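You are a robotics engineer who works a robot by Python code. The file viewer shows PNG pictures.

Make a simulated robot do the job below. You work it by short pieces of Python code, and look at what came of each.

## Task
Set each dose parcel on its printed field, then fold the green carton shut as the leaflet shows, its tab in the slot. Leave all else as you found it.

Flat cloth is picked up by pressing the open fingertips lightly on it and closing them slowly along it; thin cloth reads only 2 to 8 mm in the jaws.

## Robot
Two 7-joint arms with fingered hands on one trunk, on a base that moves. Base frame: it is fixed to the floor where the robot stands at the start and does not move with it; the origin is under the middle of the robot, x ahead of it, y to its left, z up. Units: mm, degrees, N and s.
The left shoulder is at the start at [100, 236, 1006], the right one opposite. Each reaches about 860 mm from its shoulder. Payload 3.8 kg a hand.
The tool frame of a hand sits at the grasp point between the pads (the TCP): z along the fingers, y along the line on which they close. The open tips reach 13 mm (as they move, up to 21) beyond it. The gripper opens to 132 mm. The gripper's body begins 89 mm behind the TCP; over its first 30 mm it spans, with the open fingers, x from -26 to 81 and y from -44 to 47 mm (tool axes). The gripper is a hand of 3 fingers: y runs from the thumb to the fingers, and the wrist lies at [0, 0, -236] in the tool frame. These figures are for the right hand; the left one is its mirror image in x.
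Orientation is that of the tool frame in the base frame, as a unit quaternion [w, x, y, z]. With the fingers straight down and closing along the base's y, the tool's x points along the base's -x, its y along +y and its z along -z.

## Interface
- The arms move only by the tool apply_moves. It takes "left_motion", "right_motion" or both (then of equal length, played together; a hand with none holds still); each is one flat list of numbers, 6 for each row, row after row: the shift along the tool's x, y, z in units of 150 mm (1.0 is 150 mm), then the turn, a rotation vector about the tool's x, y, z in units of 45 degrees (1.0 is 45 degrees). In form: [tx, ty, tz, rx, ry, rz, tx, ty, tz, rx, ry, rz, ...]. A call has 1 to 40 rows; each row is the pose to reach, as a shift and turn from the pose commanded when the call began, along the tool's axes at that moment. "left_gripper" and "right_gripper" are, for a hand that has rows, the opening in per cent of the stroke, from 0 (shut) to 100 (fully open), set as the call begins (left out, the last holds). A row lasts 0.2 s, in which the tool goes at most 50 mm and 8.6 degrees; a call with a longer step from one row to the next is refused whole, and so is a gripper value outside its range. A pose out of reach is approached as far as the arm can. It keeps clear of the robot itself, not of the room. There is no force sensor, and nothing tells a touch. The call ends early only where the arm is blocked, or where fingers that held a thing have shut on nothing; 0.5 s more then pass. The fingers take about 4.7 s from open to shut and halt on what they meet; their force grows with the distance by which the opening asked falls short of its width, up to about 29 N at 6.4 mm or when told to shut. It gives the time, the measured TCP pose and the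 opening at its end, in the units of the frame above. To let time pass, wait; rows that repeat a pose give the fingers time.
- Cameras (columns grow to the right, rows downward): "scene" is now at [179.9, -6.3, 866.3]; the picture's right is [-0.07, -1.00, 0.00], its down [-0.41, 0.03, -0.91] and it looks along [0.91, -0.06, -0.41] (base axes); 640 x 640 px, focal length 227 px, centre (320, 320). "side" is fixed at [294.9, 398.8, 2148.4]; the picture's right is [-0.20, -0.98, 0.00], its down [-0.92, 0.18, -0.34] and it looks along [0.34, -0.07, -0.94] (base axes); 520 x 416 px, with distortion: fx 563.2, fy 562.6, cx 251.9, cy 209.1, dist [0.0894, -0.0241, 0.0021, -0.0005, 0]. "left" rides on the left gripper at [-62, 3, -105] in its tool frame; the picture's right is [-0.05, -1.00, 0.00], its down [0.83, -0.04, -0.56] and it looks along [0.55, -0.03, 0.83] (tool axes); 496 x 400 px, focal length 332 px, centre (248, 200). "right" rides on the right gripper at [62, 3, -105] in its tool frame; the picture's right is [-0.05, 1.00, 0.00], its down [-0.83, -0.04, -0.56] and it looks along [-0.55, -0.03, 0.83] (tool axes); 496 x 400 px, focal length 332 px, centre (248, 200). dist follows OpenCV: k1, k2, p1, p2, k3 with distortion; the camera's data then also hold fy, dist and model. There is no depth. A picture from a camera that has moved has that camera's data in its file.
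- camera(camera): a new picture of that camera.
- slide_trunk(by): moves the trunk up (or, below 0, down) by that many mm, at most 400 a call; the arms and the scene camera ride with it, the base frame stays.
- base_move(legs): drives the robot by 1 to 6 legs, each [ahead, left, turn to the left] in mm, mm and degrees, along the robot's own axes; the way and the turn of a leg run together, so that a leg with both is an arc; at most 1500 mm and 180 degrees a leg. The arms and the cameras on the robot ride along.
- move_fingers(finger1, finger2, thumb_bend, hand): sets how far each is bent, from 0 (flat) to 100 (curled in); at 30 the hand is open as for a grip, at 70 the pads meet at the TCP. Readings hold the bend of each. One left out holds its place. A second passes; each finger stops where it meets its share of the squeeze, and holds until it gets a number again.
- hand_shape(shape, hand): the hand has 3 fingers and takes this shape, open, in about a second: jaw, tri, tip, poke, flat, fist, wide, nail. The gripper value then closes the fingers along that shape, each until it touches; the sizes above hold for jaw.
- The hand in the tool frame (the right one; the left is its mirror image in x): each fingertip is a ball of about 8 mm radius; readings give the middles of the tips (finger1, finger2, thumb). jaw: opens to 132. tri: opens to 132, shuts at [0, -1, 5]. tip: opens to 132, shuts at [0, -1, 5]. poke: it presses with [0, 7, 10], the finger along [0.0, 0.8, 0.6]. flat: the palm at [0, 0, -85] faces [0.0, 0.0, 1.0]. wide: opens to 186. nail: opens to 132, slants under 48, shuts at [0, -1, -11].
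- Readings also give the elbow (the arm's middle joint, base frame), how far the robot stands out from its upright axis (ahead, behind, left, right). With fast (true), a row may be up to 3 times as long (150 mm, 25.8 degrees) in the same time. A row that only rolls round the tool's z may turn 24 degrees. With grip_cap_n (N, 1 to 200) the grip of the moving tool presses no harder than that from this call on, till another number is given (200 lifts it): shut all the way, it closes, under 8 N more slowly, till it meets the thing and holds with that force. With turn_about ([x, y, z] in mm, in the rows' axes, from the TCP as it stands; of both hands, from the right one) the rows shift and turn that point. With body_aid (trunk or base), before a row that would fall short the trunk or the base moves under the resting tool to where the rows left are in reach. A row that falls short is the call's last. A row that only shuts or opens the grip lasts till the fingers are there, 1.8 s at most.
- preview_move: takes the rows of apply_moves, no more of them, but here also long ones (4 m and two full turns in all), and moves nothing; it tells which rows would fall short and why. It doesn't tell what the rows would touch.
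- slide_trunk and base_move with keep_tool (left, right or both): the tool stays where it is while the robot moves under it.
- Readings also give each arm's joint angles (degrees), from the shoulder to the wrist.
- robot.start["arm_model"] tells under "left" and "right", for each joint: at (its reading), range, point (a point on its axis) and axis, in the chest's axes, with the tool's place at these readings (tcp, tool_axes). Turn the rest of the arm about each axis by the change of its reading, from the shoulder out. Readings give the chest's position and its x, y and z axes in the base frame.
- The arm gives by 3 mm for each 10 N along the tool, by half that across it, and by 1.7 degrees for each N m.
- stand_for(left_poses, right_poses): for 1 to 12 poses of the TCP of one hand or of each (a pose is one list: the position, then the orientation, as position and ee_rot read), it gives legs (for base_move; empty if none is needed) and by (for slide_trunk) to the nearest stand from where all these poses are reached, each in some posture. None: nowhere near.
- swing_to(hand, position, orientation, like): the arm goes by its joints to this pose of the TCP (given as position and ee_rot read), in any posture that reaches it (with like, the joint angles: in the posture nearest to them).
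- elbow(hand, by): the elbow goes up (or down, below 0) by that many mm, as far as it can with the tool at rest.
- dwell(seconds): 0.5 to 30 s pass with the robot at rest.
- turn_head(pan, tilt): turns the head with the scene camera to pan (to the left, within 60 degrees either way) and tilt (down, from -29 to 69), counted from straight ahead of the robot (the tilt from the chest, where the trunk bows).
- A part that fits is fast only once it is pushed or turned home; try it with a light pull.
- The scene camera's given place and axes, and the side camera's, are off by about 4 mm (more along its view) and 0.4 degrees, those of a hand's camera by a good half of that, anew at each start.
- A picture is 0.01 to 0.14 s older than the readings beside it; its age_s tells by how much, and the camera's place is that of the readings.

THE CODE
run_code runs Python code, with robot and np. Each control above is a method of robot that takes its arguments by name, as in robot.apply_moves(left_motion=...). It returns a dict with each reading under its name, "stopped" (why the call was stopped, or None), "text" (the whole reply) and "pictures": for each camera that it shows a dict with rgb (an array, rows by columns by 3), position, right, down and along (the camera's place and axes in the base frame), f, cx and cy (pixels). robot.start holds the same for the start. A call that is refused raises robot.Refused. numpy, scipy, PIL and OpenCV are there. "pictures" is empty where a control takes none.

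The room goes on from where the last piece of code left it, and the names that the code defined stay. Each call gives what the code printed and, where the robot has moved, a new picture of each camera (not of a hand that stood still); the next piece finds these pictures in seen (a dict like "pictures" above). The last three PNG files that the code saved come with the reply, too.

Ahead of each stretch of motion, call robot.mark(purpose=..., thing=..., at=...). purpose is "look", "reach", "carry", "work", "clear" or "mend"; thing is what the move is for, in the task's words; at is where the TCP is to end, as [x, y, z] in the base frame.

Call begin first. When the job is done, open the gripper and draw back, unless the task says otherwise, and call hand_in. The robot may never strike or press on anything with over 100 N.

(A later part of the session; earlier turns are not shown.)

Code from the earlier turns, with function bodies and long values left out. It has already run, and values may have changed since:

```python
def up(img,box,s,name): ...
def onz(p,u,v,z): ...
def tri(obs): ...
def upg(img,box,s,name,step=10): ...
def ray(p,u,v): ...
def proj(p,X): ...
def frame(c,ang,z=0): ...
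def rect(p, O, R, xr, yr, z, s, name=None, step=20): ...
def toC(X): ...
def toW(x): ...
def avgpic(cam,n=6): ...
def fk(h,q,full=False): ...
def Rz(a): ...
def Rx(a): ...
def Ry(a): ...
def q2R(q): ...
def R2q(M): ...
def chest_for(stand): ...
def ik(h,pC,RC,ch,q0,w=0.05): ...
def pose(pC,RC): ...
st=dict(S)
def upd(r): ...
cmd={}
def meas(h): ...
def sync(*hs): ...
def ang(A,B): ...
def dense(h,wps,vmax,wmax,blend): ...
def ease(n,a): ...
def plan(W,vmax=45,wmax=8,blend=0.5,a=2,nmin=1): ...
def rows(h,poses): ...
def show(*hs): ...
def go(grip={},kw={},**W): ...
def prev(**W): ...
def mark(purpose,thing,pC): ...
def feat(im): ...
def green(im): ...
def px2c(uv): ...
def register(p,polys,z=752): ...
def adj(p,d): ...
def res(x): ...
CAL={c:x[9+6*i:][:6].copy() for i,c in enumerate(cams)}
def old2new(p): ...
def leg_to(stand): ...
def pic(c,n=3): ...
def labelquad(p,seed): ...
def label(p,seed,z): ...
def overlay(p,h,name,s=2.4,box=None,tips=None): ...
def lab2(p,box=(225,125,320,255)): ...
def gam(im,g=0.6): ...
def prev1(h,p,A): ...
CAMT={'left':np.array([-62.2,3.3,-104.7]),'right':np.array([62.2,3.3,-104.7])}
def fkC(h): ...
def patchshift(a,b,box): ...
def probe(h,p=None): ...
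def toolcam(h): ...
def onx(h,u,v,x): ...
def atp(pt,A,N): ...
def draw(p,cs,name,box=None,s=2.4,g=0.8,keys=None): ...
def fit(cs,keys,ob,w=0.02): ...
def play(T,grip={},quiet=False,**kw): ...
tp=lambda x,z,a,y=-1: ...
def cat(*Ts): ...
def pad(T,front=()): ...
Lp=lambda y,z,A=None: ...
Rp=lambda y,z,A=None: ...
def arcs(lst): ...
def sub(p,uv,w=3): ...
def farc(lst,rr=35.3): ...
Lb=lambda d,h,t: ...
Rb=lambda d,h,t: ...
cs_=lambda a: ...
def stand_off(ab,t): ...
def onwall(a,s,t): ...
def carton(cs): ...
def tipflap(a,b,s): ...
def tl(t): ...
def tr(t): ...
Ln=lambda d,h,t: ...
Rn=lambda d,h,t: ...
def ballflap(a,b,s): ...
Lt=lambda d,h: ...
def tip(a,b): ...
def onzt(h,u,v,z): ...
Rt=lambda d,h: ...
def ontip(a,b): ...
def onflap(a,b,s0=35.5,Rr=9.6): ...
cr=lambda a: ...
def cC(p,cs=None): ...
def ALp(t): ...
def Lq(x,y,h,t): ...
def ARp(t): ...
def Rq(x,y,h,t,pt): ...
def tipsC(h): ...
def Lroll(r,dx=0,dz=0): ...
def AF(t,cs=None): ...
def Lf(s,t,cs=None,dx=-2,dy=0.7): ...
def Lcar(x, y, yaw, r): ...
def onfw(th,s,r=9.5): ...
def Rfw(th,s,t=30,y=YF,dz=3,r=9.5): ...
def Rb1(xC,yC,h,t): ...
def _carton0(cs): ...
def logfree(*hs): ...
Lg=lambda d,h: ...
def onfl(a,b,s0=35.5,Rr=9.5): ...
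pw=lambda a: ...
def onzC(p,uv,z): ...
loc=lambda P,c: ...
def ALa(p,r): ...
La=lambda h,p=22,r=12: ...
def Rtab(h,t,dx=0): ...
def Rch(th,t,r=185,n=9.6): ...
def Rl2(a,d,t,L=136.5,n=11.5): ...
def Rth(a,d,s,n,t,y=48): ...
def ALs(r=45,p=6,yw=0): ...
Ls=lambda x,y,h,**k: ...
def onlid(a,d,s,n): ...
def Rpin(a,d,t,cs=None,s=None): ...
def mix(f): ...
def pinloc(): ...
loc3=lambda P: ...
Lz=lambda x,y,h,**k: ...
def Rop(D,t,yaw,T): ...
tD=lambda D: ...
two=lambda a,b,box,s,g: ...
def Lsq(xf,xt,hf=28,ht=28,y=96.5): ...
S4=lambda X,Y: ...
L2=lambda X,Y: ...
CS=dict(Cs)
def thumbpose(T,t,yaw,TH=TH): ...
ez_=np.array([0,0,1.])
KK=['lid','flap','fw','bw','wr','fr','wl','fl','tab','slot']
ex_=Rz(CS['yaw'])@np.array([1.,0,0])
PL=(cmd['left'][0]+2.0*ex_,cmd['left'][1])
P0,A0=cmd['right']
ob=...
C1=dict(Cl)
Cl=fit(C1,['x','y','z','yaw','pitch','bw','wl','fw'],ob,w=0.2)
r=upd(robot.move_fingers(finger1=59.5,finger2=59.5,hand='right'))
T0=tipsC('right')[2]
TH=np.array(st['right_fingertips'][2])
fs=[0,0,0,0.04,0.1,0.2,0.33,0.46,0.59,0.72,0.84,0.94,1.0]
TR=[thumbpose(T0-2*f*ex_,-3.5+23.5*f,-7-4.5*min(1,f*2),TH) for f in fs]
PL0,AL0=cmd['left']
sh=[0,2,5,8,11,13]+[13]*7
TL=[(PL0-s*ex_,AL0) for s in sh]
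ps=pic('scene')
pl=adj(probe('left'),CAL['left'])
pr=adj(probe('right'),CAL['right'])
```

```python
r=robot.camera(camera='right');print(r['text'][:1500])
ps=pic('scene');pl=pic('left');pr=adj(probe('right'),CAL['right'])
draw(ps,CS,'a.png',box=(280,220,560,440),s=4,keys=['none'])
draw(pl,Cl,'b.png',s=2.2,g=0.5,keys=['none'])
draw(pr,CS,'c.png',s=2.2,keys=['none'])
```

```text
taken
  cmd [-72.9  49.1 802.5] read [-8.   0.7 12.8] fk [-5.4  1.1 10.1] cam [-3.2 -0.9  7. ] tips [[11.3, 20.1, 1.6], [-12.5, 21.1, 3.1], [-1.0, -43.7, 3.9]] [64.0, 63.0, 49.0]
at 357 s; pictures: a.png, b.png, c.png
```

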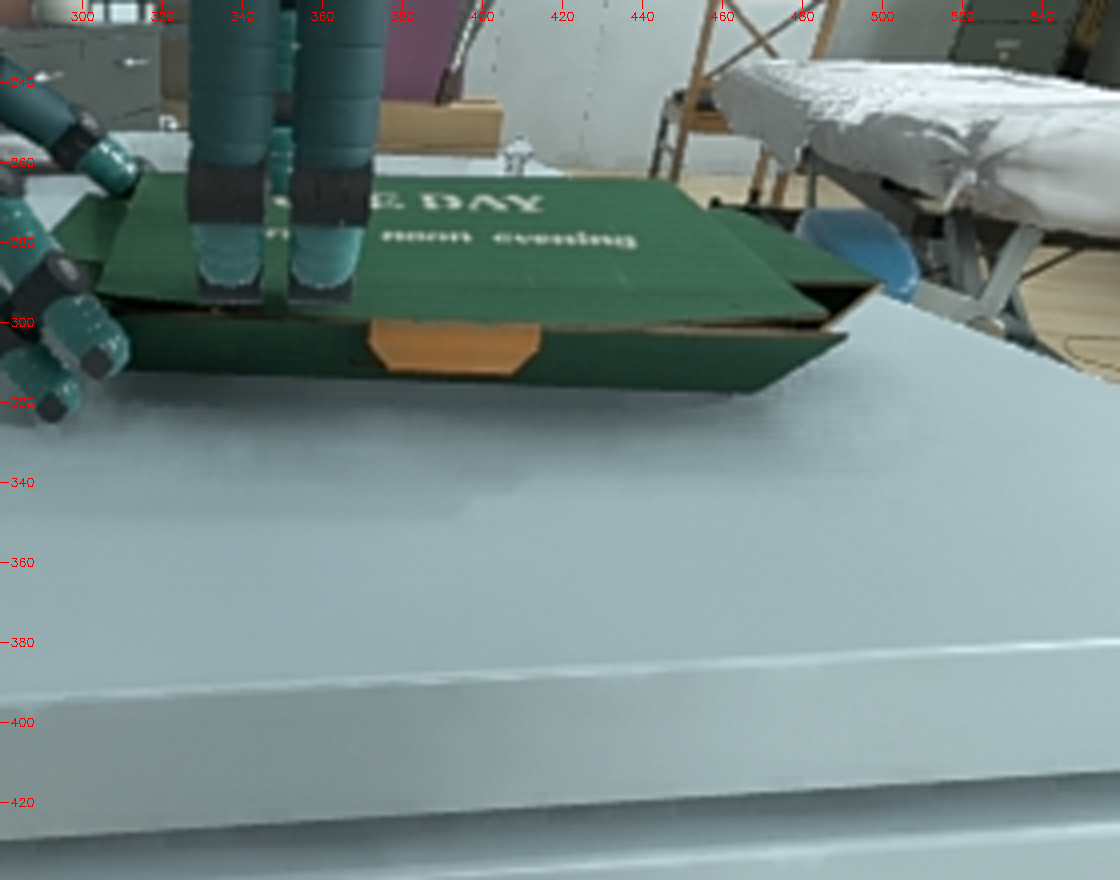

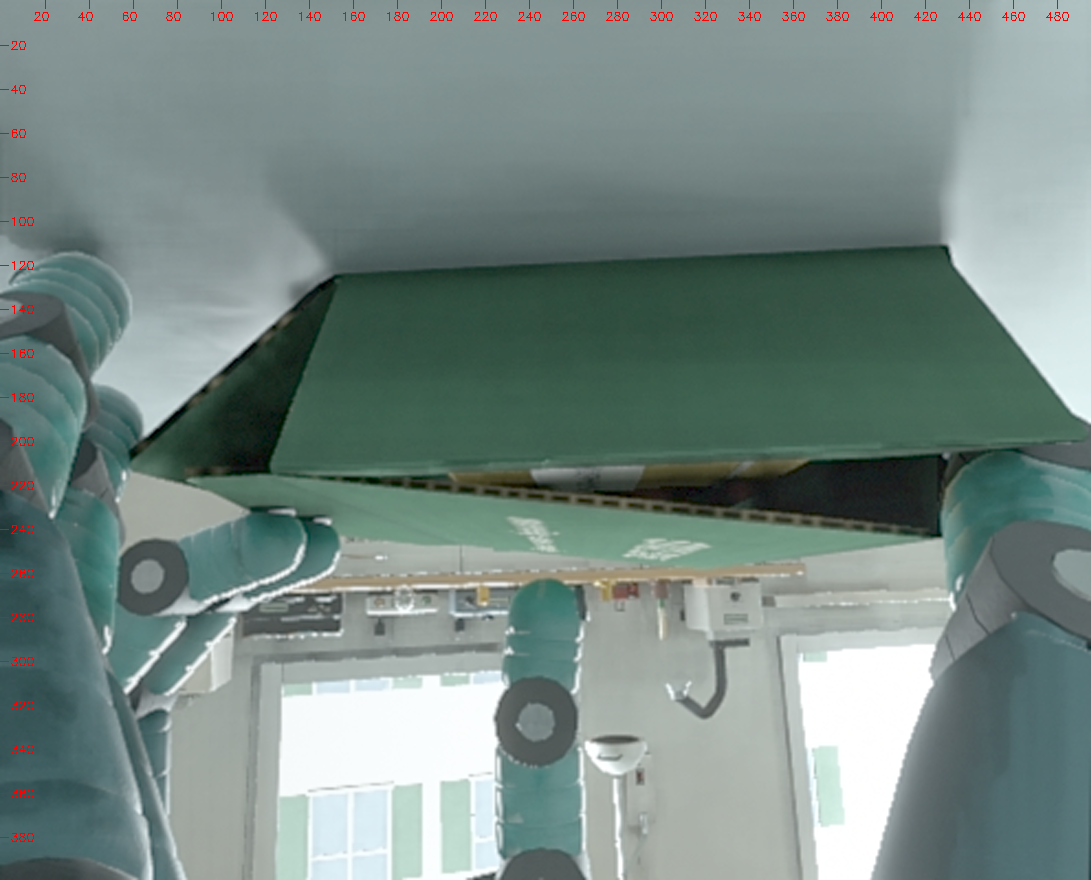

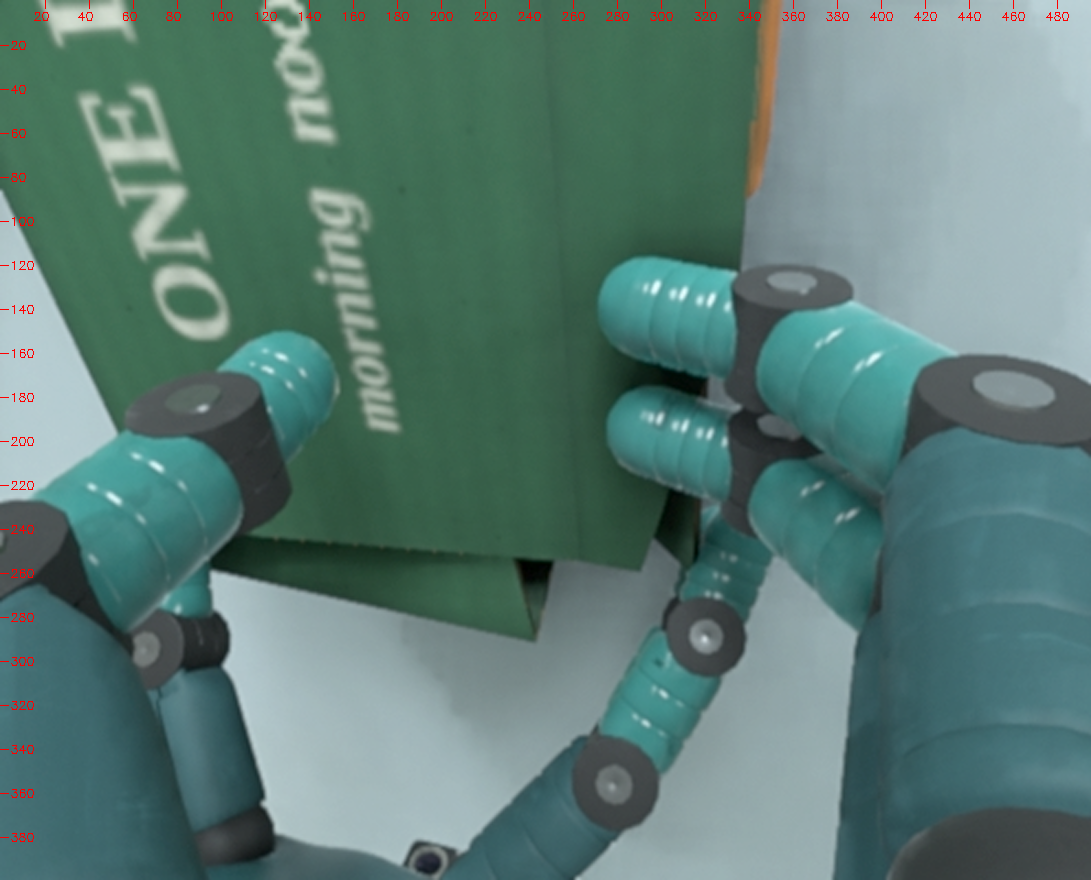

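```python
ob=[(pl,'wl',0,L2(340,274)),(pl,'wl',3,L2(940,246)),(pl,'wl',1,L2(271,471)),(pl,'bw',2,L2(938,533)),(pl,'bw',3,L2(947,247)),(pl,'fw',2,L2(131,460)),(pl,'fw',3,L2(332,277)),(pl,'flap',4,L2(188,472))]
C1=dict(Cl);C1.update(fw=54,lid=90,flap=0,wl=52);Cl=fit(C1,['x','y','z','yaw','bw','lid','wl','fw'],ob,w=0.2)
obs=[(ps,'fw',0,S4(760,393)),(ps,'fw',1,S4(848,336)),(ps,'tab',2,S4(520,375)),(ps,'tab',3,S4(390,373)),(ps,'tab',0,S4(541,323)),(ps,'tab',5,S4(371,320)),(ps,'wr',1,S4(882,285)),(ps,'lid',0,S4(671,179)),(ps,'lid',3,S4(144,172)),(ps,'flap',1,S4(828,319)),(ps,'flap',4,S4(97,293))]
C1=dict(CS);C1.update(bw=Cl['bw'],fw=Cl['fw'],lid=90,flap=0);Cs=fit(C1,['x','y','yaw','lid','wr','fw','flap','tab'],obs,w=0.1)
Cs.update(wl=Cl['wl'])
draw(ps,Cs,'a.png',box=(280,220,560,440),s=4,keys=KK)
draw(pl,Cl,'b.png',s=2.2,g=0.5)
pd=pic('side');draw(pd,Cs,'c.png',box=(290,200,440,310),s=7,keys=['lid','flap','fw','wr','wl'])
print(loc3(toC(pr['position'])-cmd['right'][1]@CAMT['right']),loc3(cmd['right'][0]))
```

```text
{'x': -24.4, 'y': -8.6, 'yaw': -9.9, 'flap': 0, 'tab': 89, 'wr': 54.8, 'fr': 108, 'wl': 54.8, 'fl': 107.5, 'roll': 0, 'fw': 42.3, 'bw': 100.7, 'lid': 85.8, 'z': 759.1, 'pitch': 0.1} rms 1.99
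{'x': -23.4, 'y': -10.0, 'yaw': -10.0, 'flap': -8.4, 'tab': 76.6, 'wr': 51.6, 'fr': 114, 'wl': 63.5, 'fl': 110, 'roll': 0, 'fw': 41.1, 'bw': 100.7, 'lid': 87.4} rms 0.85
[-56.3  47.9  51.1] [-53.5  48.3  46.2]
at 357 s; pictures: a.png, b.png, c.png
```

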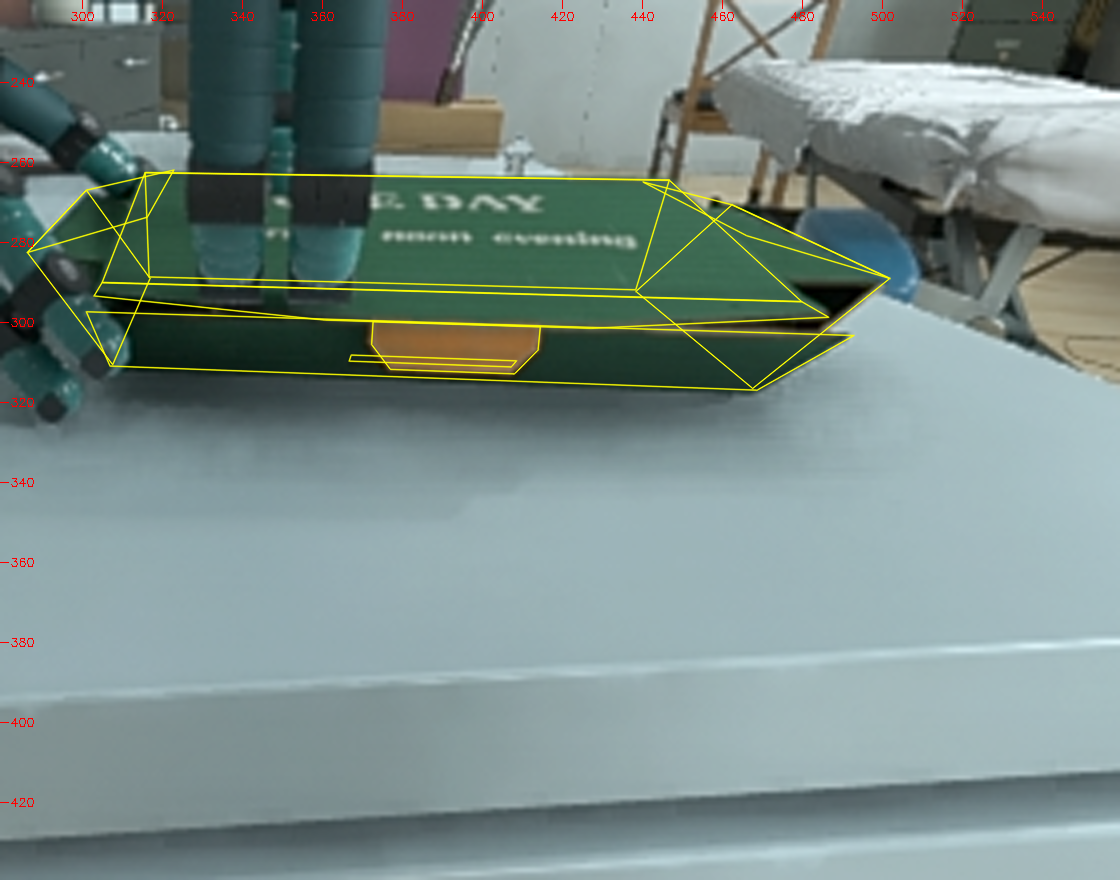

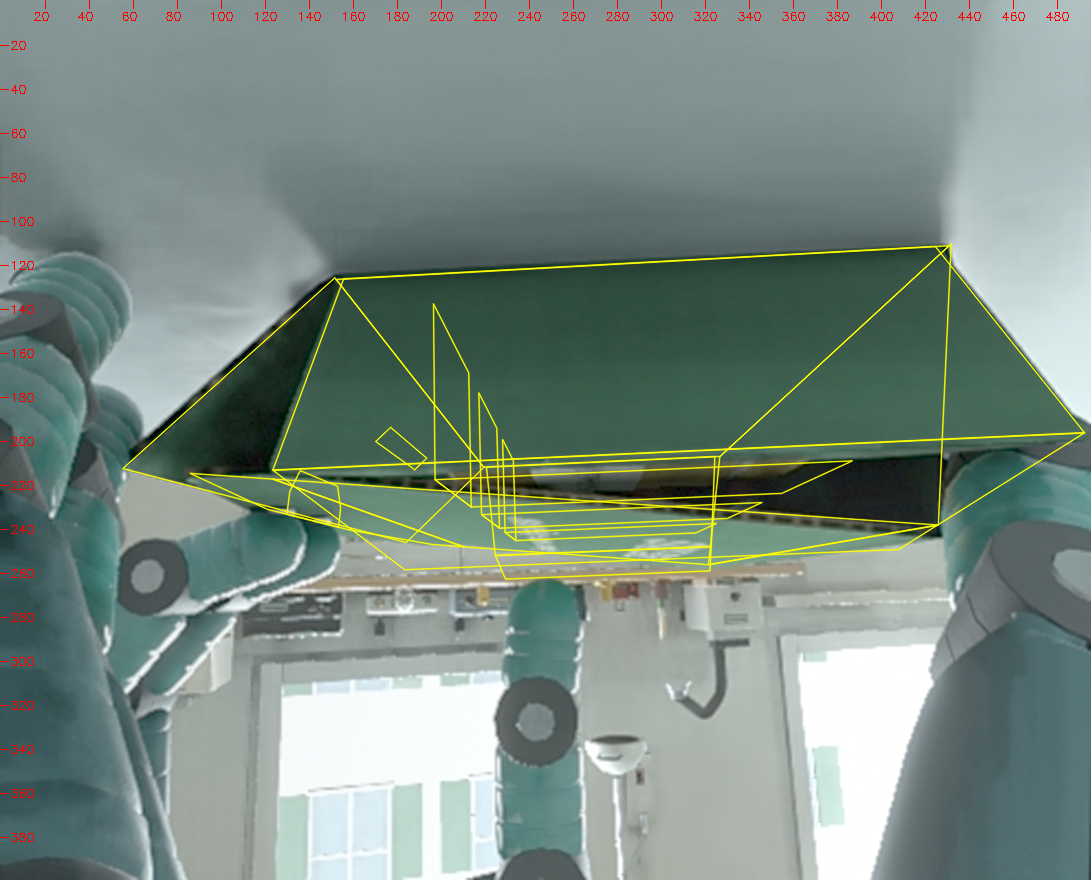

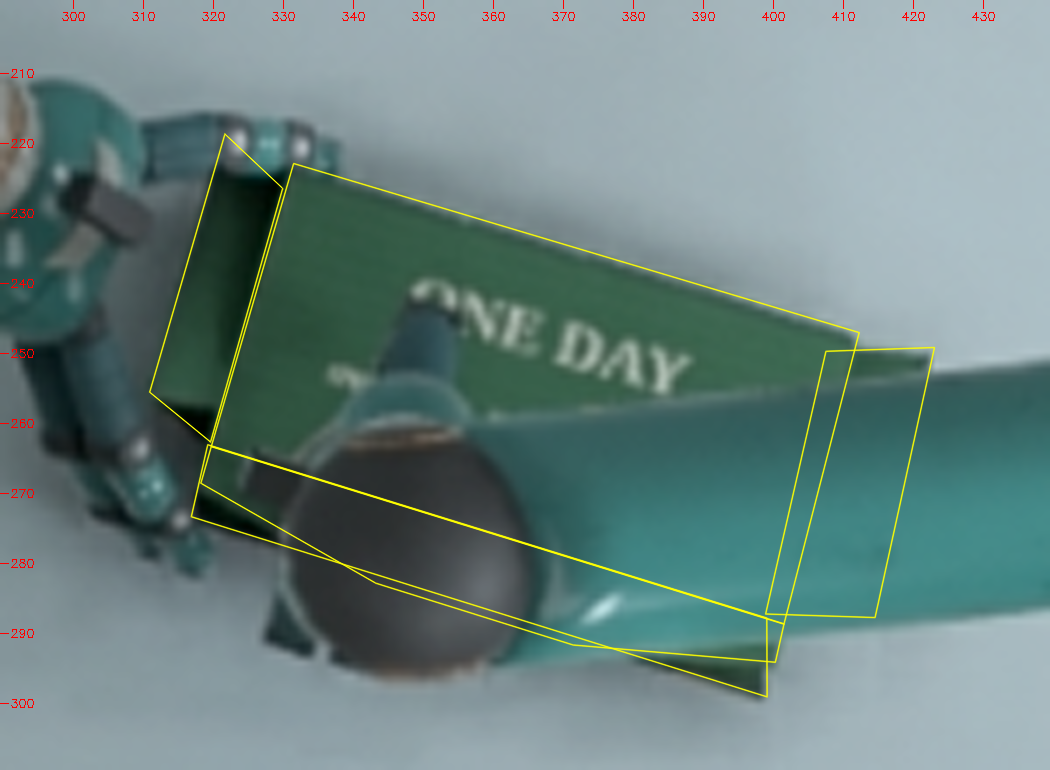

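```python
def ontool(p,uv,h,x):
    o=toC(p['position']);d=p['along']+(uv[0]-p['cx'])/p['f']*np.array(p['right'])+(uv[1]-p['cy'])/p['f']*np.array(p['down']);d=toC(np.array(p['position'])+d)-o
    P,A=cmd[h];o=A.T@(o-P);d=A.T@d;return o+d*(x-o[0])/d[0]
for nm,uv,x in(('DIP',L2(706,636),23),('PIP',L2(614,785),24),('thPIP',L2(146,648),12),('thMCP',L2(228,832),0)):
    q=ontool(pr,uv,'left',x);print(nm,q,loc3(cmd['left'][0]+cmd['left'][1]@q))
```

```text
DIP [ 23.   72.6 -13.8] [-87.6  99.7  48. ]
PIP [ 24.   59.7 -44.8] [-75.3 120.2  71.6]
thPIP [ 12.  -57.1 -44.2] [ 42.1 122.4  71. ]
thMCP [  0.  -31.1 -83.9] [ 16.6 160.3  88.8]
at 357 s; pictures: none, as the robot has not moved
```

```python
CS.update(x=-23.8,y=-9.5,yaw=-10,bw=100.7,lid=87,fw=42,flap=0,wl=55,wr=52)
ex_=Rz(CS['yaw'])@np.array([1.,0,0]);ey_=Rz(CS['yaw'])@np.array([0,1.,0])
print([loc3(t) for t in tipsC('right')],[loc3(t) for t in tipsC('left')])
Ta=cmd['right'][0]+cmd['right'][1]@TH;Tb=cC((-5,49,62.5));print(loc3(Ta))
fs=[0.12,0.3,0.5,0.7,0.88,1.0]
TR=[thumbpose(Ta+(Tb-Ta)*f**2,20-23.5*f,-11.5+1.5*f,TH) for f in fs]
PL0,AL0=cmd['left']
TL=[(PL0+s*ex_,AL0) for s in(0,0,1,2.5,4,4.5)]
mark('mend','green carton lid',TR[-1][0])
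play({'left':TL,'right':TR})
ps=pic('scene');ps=pic('scene');pl=adj(probe('left'),CAL['left']);pr=adj(probe('right'),CAL['right'])
print([loc3(t) for t in tipsC('right')],[loc3(t) for t in tipsC('left')])
CS.update(bw=94,lid=83,fw=52)
draw(ps,CS,'a.png',box=(280,220,560,440),s=4,g=0.6,keys=['none'])
draw(pl,CS,'b.png',s=2.2,g=0.5,keys=['none'])
```

```text
[array([-77.1,  38.4,  37.8]), array([-76.9,  62.2,  36.1]), array([-16.1,  49.1,  57.5])] [array([-89.6, 112.9,  10.8]), array([-91.1,  96.2,  27.1]), array([57.4, 93.6, 29.2])]
[-13.7  48.   57.9]
left pos [-17.1  93.4 782.3] err [ 0.8  0.1 -1.2] ang 0.2 gap 129.0 q [114.1, 60.8, -87.3, 100.5, -51.8, 43.1, 28.3]
right pos [-67.5  48.3 827.1] err [-2.3  0.7  1.1] ang 0.2 gap 55.4 q [114.3, 52.7, -64.7, 110.4, 97.6, -97.0, -85.8]
  cmd [-17.9  93.2 783.5] read [ 0.8  0.1 -1.2] fk [ 0.8  0.8 -2.7] cam [-0.5  0.8 -1.3] tips [[-12.2, 74.2, 5.9], [11.5, 71.0, 5.8], [-0.1, -72.7, 3.1]] [30.0, 32.0, 31.0]
  cmd [-65.3  47.6 826. ] read [-2.3  0.7  1.1] fk [-0.8  0.7 -0.3] cam [-2.   0.9  1.6] tips [[12.3, 25.6, 6.2], [-11.9, 21.3, 2.5], [-1.0, -43.7, 3.9]] [59.0, 62.0, 49.0]
[array([-76.7,  36.7,  65.1]), array([-72.2,  60.9,  68.5]), array([-7.4, 50. , 63.1])] [array([-84.6, 112.5,   9.2]), array([-83.9,  95.7,  26.2]), array([60.2, 94.3, 30.1])]
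at 359 s; pictures: scene, right, left, side, a.png, b.png
```

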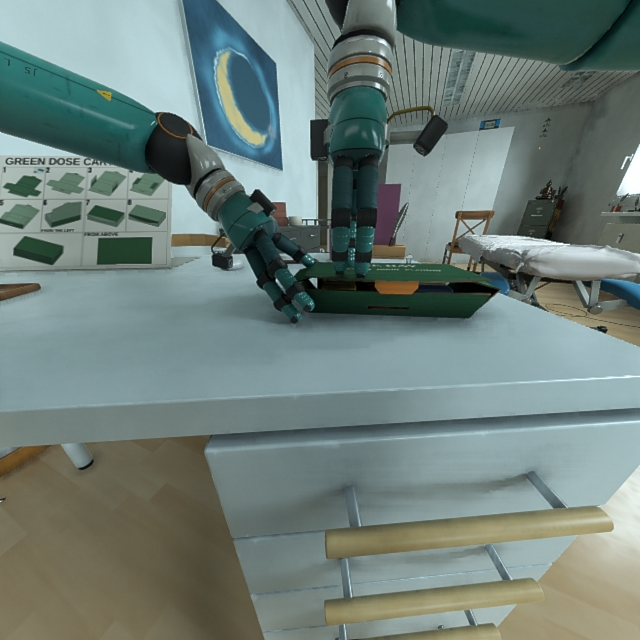

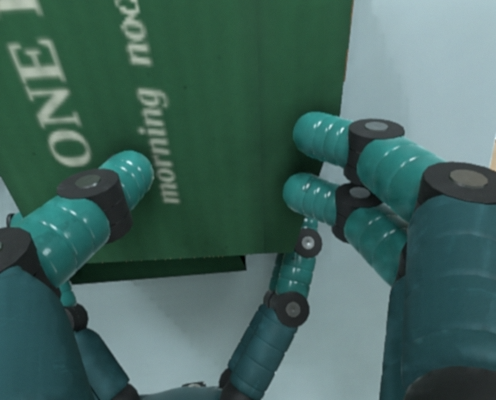

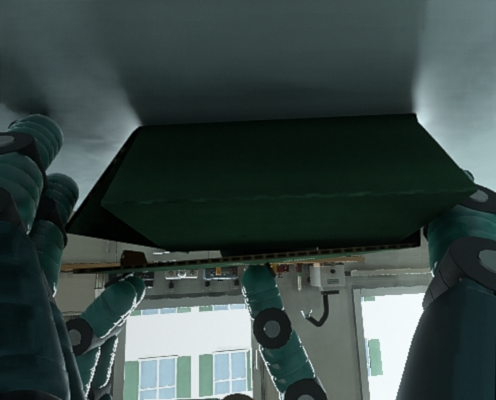

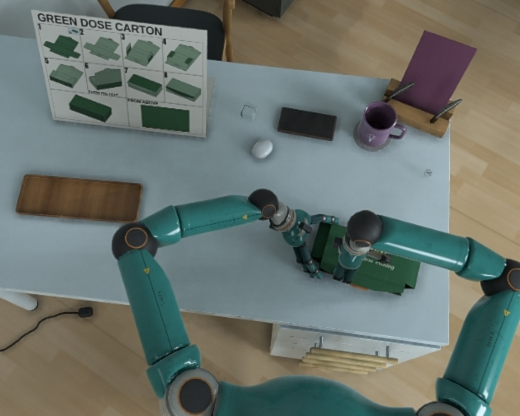

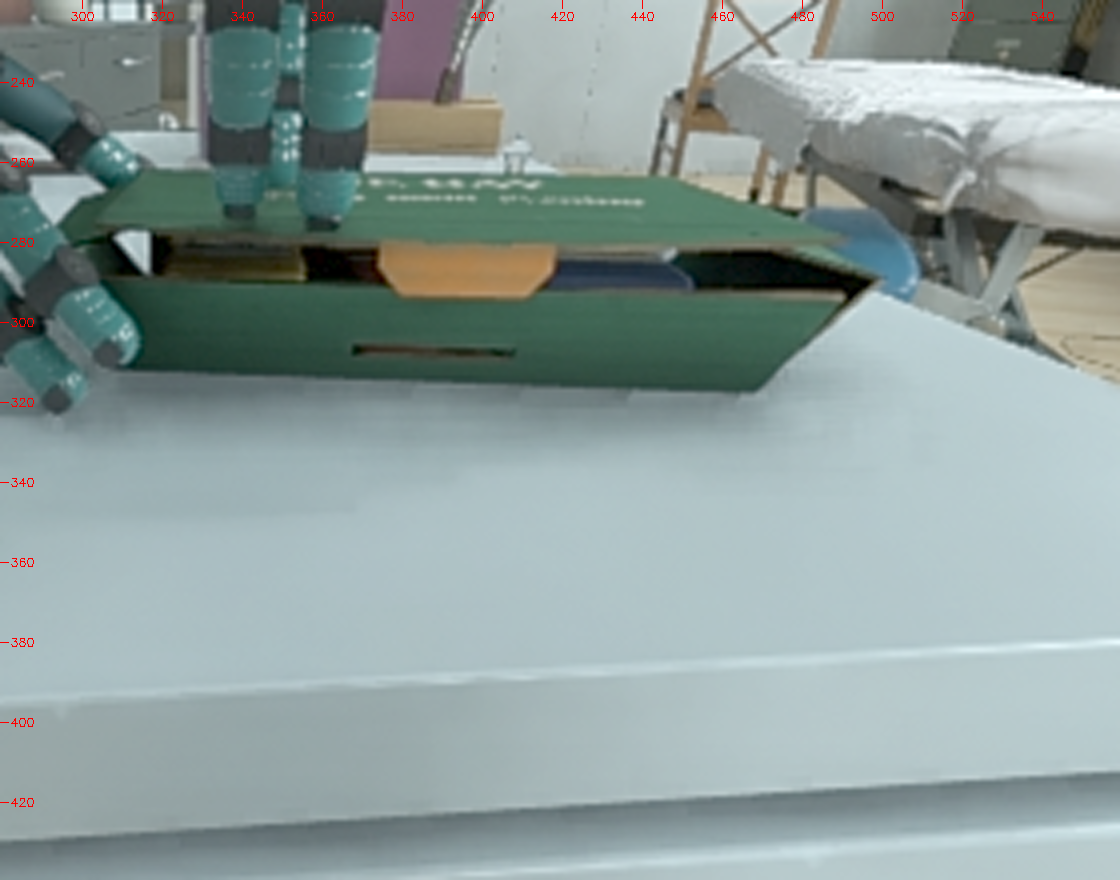

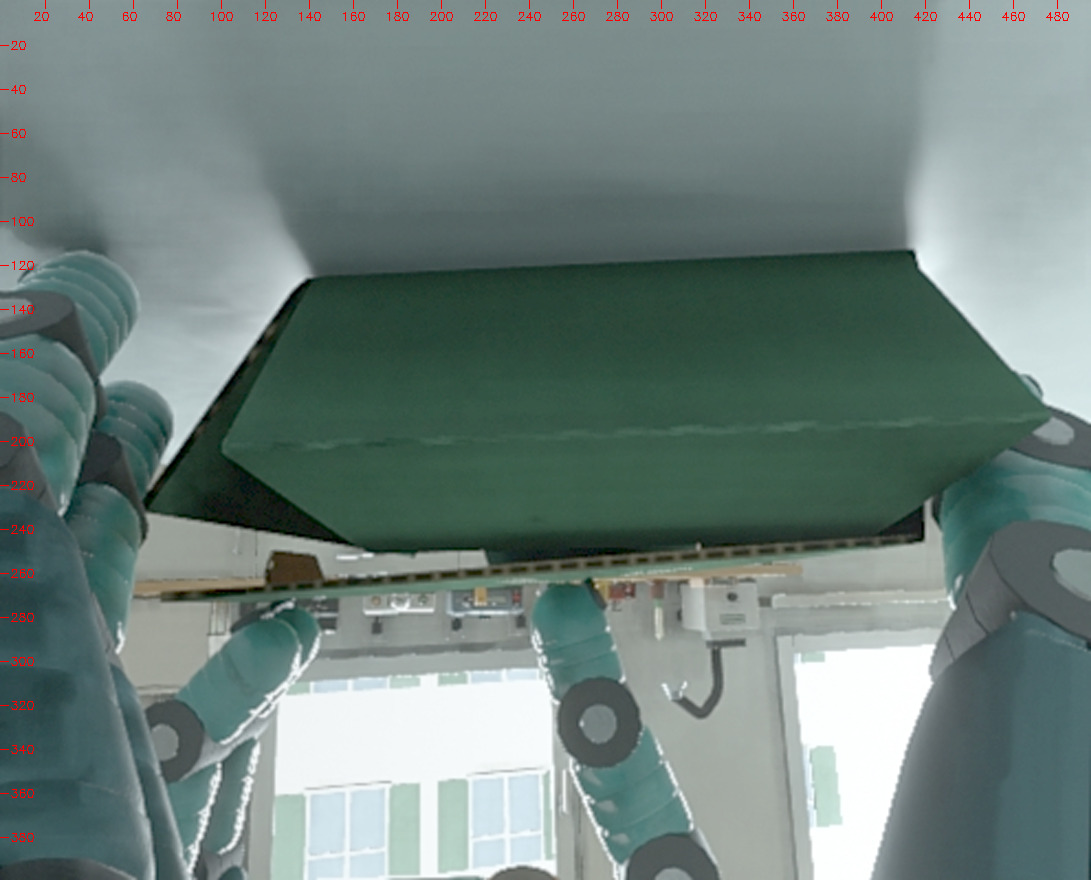

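```python
ob=[(pl,'wl',0,L2(313,278)),(pl,'wl',3,L2(907,251)),(pl,'wl',1,L2(222,448)),(pl,'wl',2,L2(1050,413)),(pl,'bw',2,L2(921,537)),(pl,'bw',3,L2(913,252)),(pl,'fw',2,L2(146,510)),(pl,'fw',3,L2(306,280)),(pl,'tab',3,L2(272,551)),(pl,'tab',2,L2(317,556))]
C1=dict(Cl);C1.update(fw=58,lid=80,bw=97,flap=0,wl=52);Cl=fit(C1,['x','y','z','yaw','bw','lid','wl','fw'],ob,w=0.2)
obs=[(ps,'fw',0,S4(760,392)),(ps,'fw',1,S4(846,294)),(ps,'tab',2,S4(527,298)),(ps,'tab',3,S4(400,296)),(ps,'tab',0,S4(556,246)),(ps,'tab',5,S4(378,243)),(ps,'wr',1,S4(880,280)),(ps,'lid',0,S4(676,179)),(ps,'lid',3,S4(145,171)),(ps,'flap',1,S4(852,242)),(ps,'slot',1,S4(516,349)),(ps,'slot',2,S4(353,344))]
C1=dict(CS);C1.update(bw=Cl['bw'],fw=Cl['fw'],lid=80,flap=0);Cs=fit(C1,['x','y','yaw','lid','wr','fw'],obs,w=0.1)
Cs.update(wl=Cl['wl'])
draw(ps,Cs,'a.png',box=(290,250,510,330),s=6,g=0.5,keys=['topY','topN','topB','fw','tab'])
print(loc3(toC(pl['position'])))
p6=avgpic('scene',8)
draw(p6,CS,'b.png',box=(0,150,180,275),s=7,g=1.0,keys=['none'])
p6=avgpic('side',8)
draw(p6,CS,'c.png',box=(28,8,212,140),s=7,g=1.0,keys=['none'])
```

```text
{'x': -25.8, 'y': -7.6, 'yaw': -10.5, 'flap': 0, 'tab': 89, 'wr': 54.8, 'fr': 108, 'wl': 49.7, 'fl': 107.5, 'roll': 0, 'fw': 57.4, 'bw': 97.1, 'lid': 80.0, 'z': 758.3, 'pitch': 0.1} rms 1.19
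{'x': -25.8, 'y': -9.8, 'yaw': -10.1, 'flap': 0, 'tab': 89, 'wr': 56.5, 'fr': 114, 'wl': 55, 'fl': 110, 'roll': 0, 'fw': 57.2, 'bw': 97.1, 'lid': 80.3} rms 0.73
[ -8.7 220.9  56. ]
at 359 s; pictures: a.png, b.png, c.png
```

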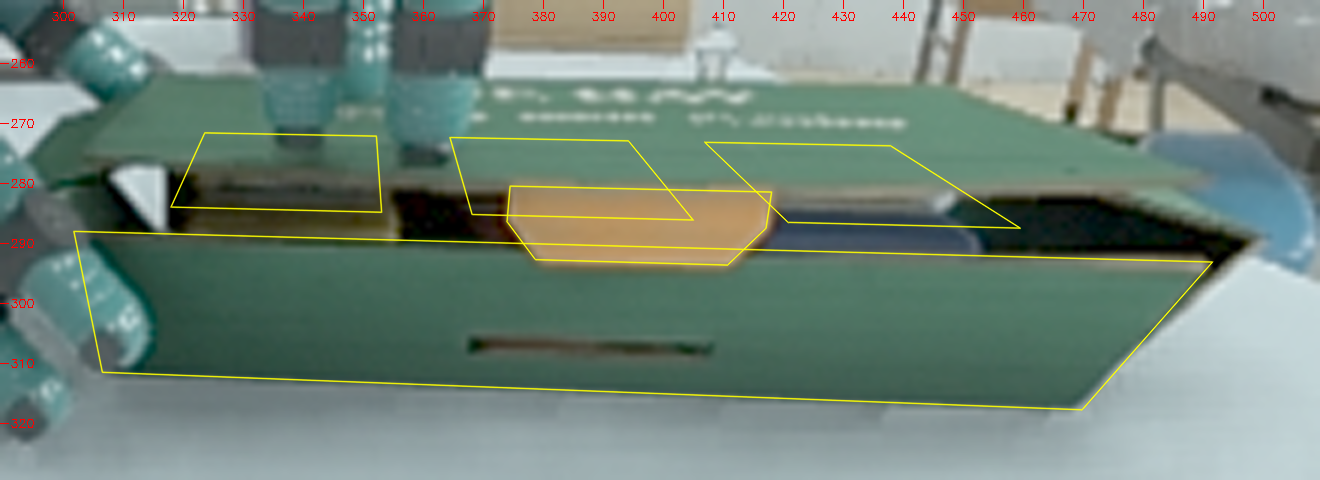

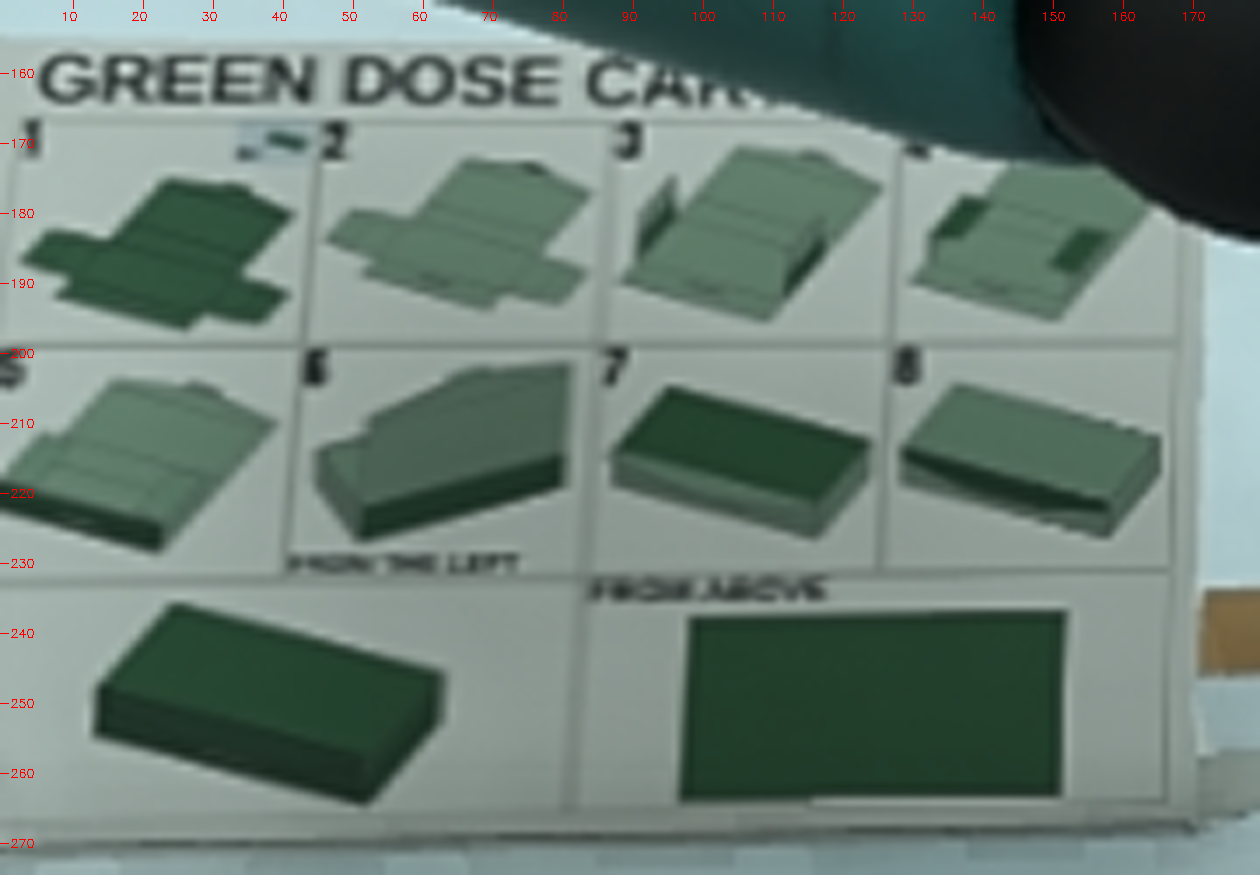

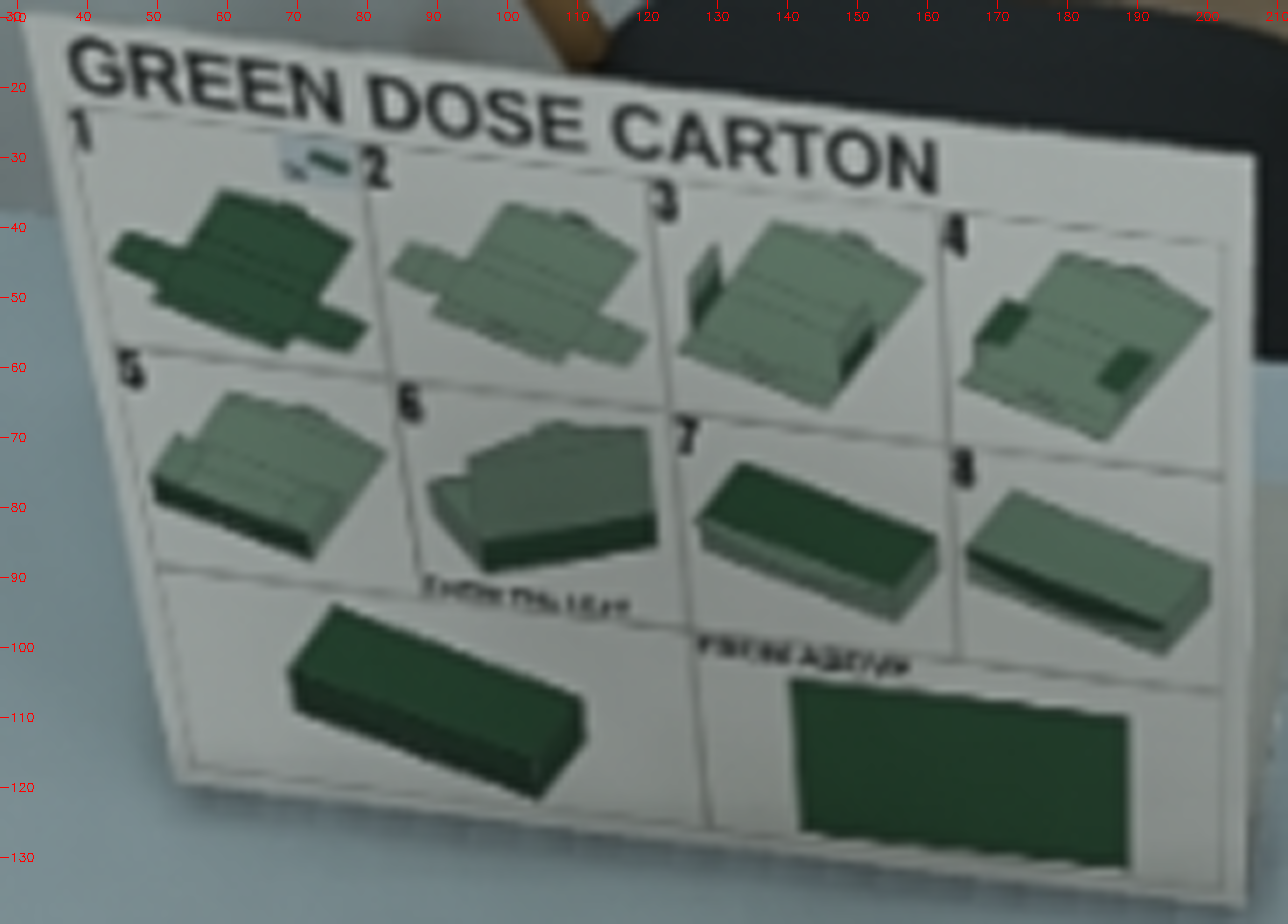

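```python
CS.update(x=-25.8,y=-9.3,yaw=-10.2,bw=97,lid=80.2,fw=57,wl=50,wr=56.5)
mark('work','green carton front wall',cmd['left'][0])
r=upd(robot.move_fingers(finger1=10,finger2=44.5,hand='left'));print(r.get('stopped'))
ps=pic('scene');ps=pic('scene');pl=adj(probe('left'),CAL['left']);pr=adj(probe('right'),CAL['right'])
print([loc3(t) for t in tipsC('right')],[loc3(t) for t in tipsC('left')])
CS.update(fw=90)
draw(ps,CS,'a.png',box=(240,220,520,440),s=4,g=0.7,keys=KK)
draw(pl,CS,'b.png',s=2.2,g=0.5,keys=['none'])
```

```text
None
  cmd [-17.9  93.2 783.5] read [ 0.9  0.5 -1.5] fk [ 0.5  0.4 -2.7] cam [-0.5  1.1 -1.6] tips [[-11.5, 94.3, -4.4], [12.0, 66.5, 7.3], [0.2, -75.3, 3.6]] [11.0, 35.0, 23.0]
  cmd [-65.3  47.6 826. ] read [-2.2  0.8  1.1] fk [-0.8  0.7 -0.4] cam [-1.9  0.9  1.5] tips [[11.6, 25.8, 5.3], [-11.9, 21.3, 2.5], [-1.0, -43.7, 3.9]] [59.0, 62.0, 49.0]
[array([-74.9,  37.3,  66. ]), array([-70.4,  60.8,  68.5]), array([-5.5, 50.1, 63.1])] [array([-103. ,  120.7,   15.6]), array([-77.8,  93.8,  25.8]), array([64.5, 93.9, 30.1])]
at 360 s; pictures: scene, left, side, a.png, b.png
```

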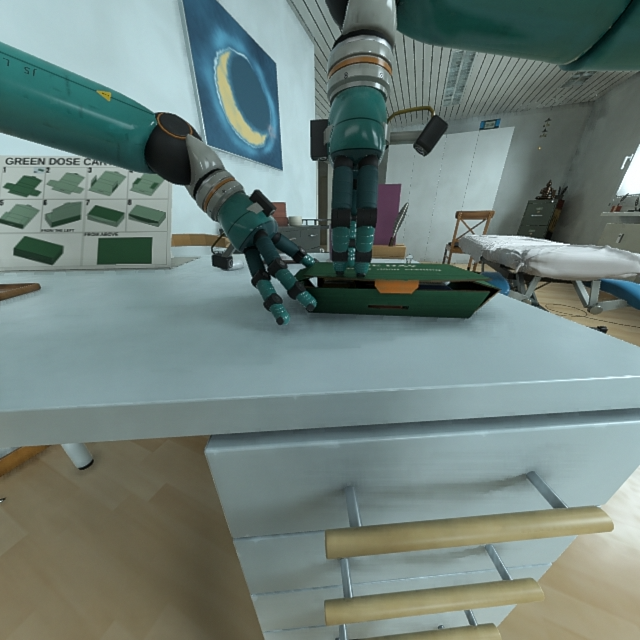

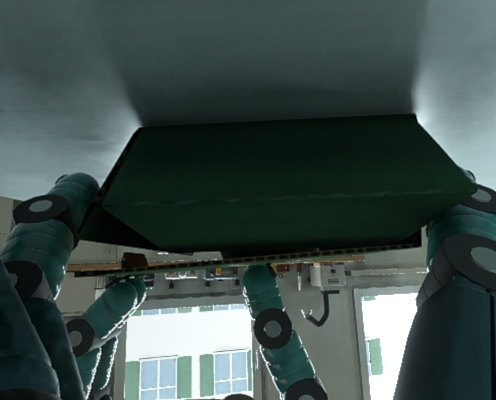

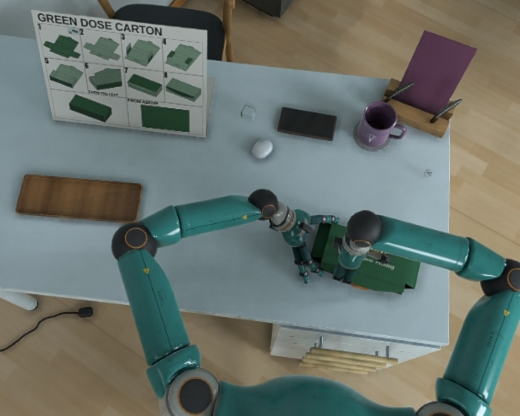

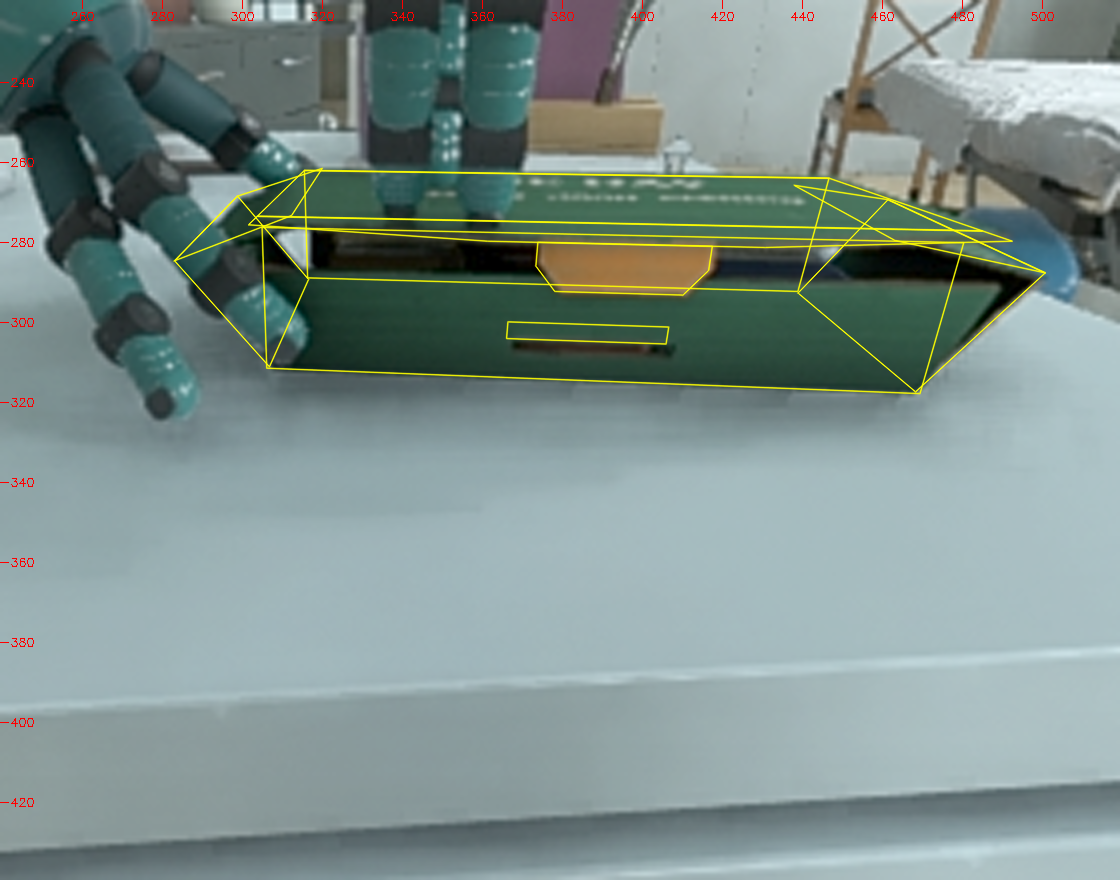

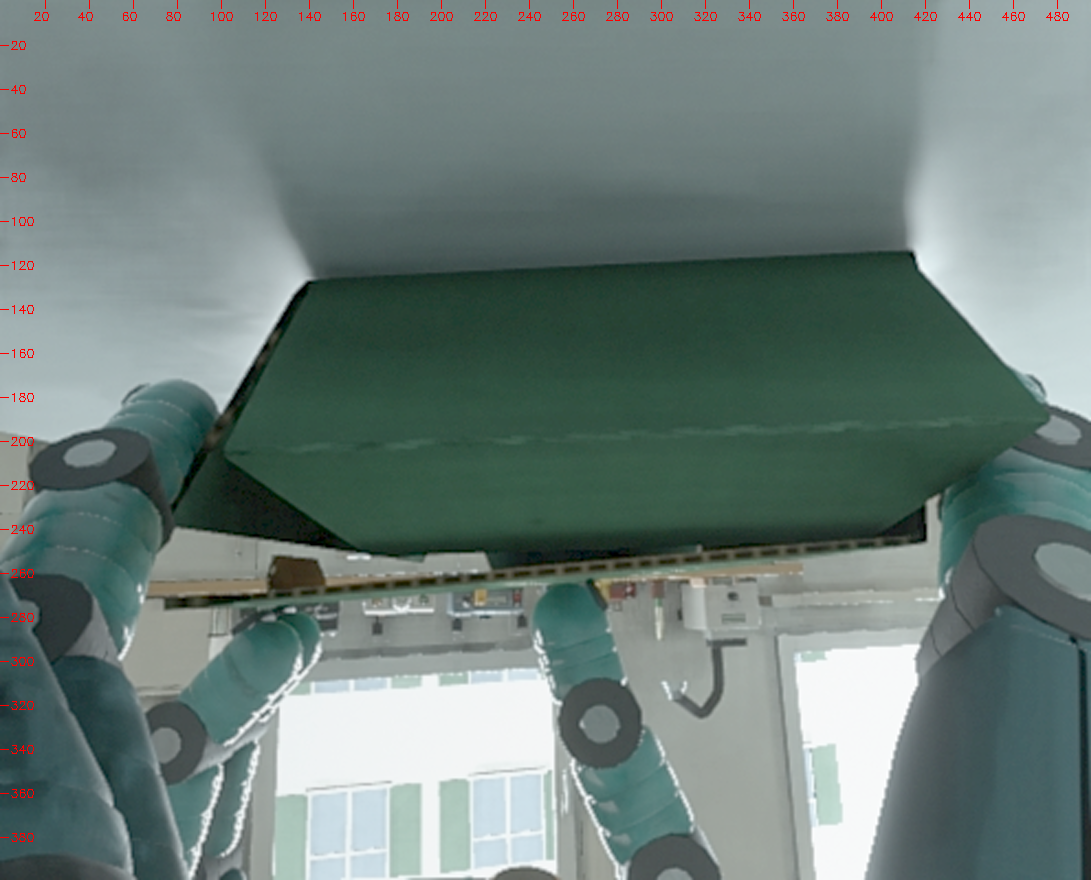

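```python
def Lrot(dh,dy=0,dx=0):
    P,A=cmd['left'];t=tipsC('left');D=np.linalg.norm(t[1]-t[2])
    Q=Rz(CS['yaw'])@Ry(np.degrees(dh/D))@Rz(-CS['yaw'])
    return (t[2]+Q@(P-t[2])+dy*ey_+dx*ex_,Q@A)
PL=Lrot(-4,2.5);print([loc3(PL[0]+PL[1]@np.array(t)) for t in st['left_fingertips']])
mark('work','green carton front wall',PL[0])
play(plan({'left':[PL]},vmax=3,wmax=2,nmin=2),grip_cap_n=26)
r=upd(robot.move_fingers(finger1=0,finger2=44.5,hand='left'));print(r.get('stopped'))
ps=pic('scene');ps=pic('scene');pl=adj(probe('left'),CAL['left']);pr=adj(probe('right'),CAL['right'])
print([loc3(t) for t in tipsC('right')],[loc3(t) for t in tipsC('left')])
draw(ps,CS,'a.png',box=(240,220,520,440),s=4,g=0.7,keys=KK)
draw(pl,CS,'b.png',s=2.2,g=0.5,keys=['none'])
```

```text
[array([-102.5,  123.2,   10.9]), array([-77.6,  96.3,  21.8]), array([64.5, 96.4, 30.1])]
left pos [-18.3  94.9 782.6] err [-0.9 -0.8  1.2] ang 0.4 gap 154.8 q [114.1, 61.4, -87.5, 101.5, -53.0, 41.9, 28.2]
None
  cmd [-17.4  95.7 781.4] read [-0.8 -1.   1.2] fk [ 0.3 -0.3 -1.2] cam [0.2 0.4 0.6] tips [[-11.7, 104.7, -13.0], [11.7, 60.2, 4.9], [-0.3, -76.1, 3.9]] [0.0, 39.0, 20.0]
  cmd [-65.3  47.6 826. ] read [-2.2  0.8  1. ] fk [-0.8  0.7 -0.4] cam [-1.9  0.9  1.4] tips [[11.6, 25.8, 5.3], [-11.9, 21.3, 2.5], [-1.0, -43.7, 3.9]] [59.0, 62.0, 49.0]
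[array([-74.9,  37.3,  66. ]), array([-70.4,  60.8,  68.5]), array([-5.5, 50.1, 63.1])] [array([-112.9,  130.2,   15.8]), array([-71.4,  97.7,  23.9]), array([65.3, 96.5, 29.7])]
at 362 s; pictures: scene, left, side, a.png, b.png
```

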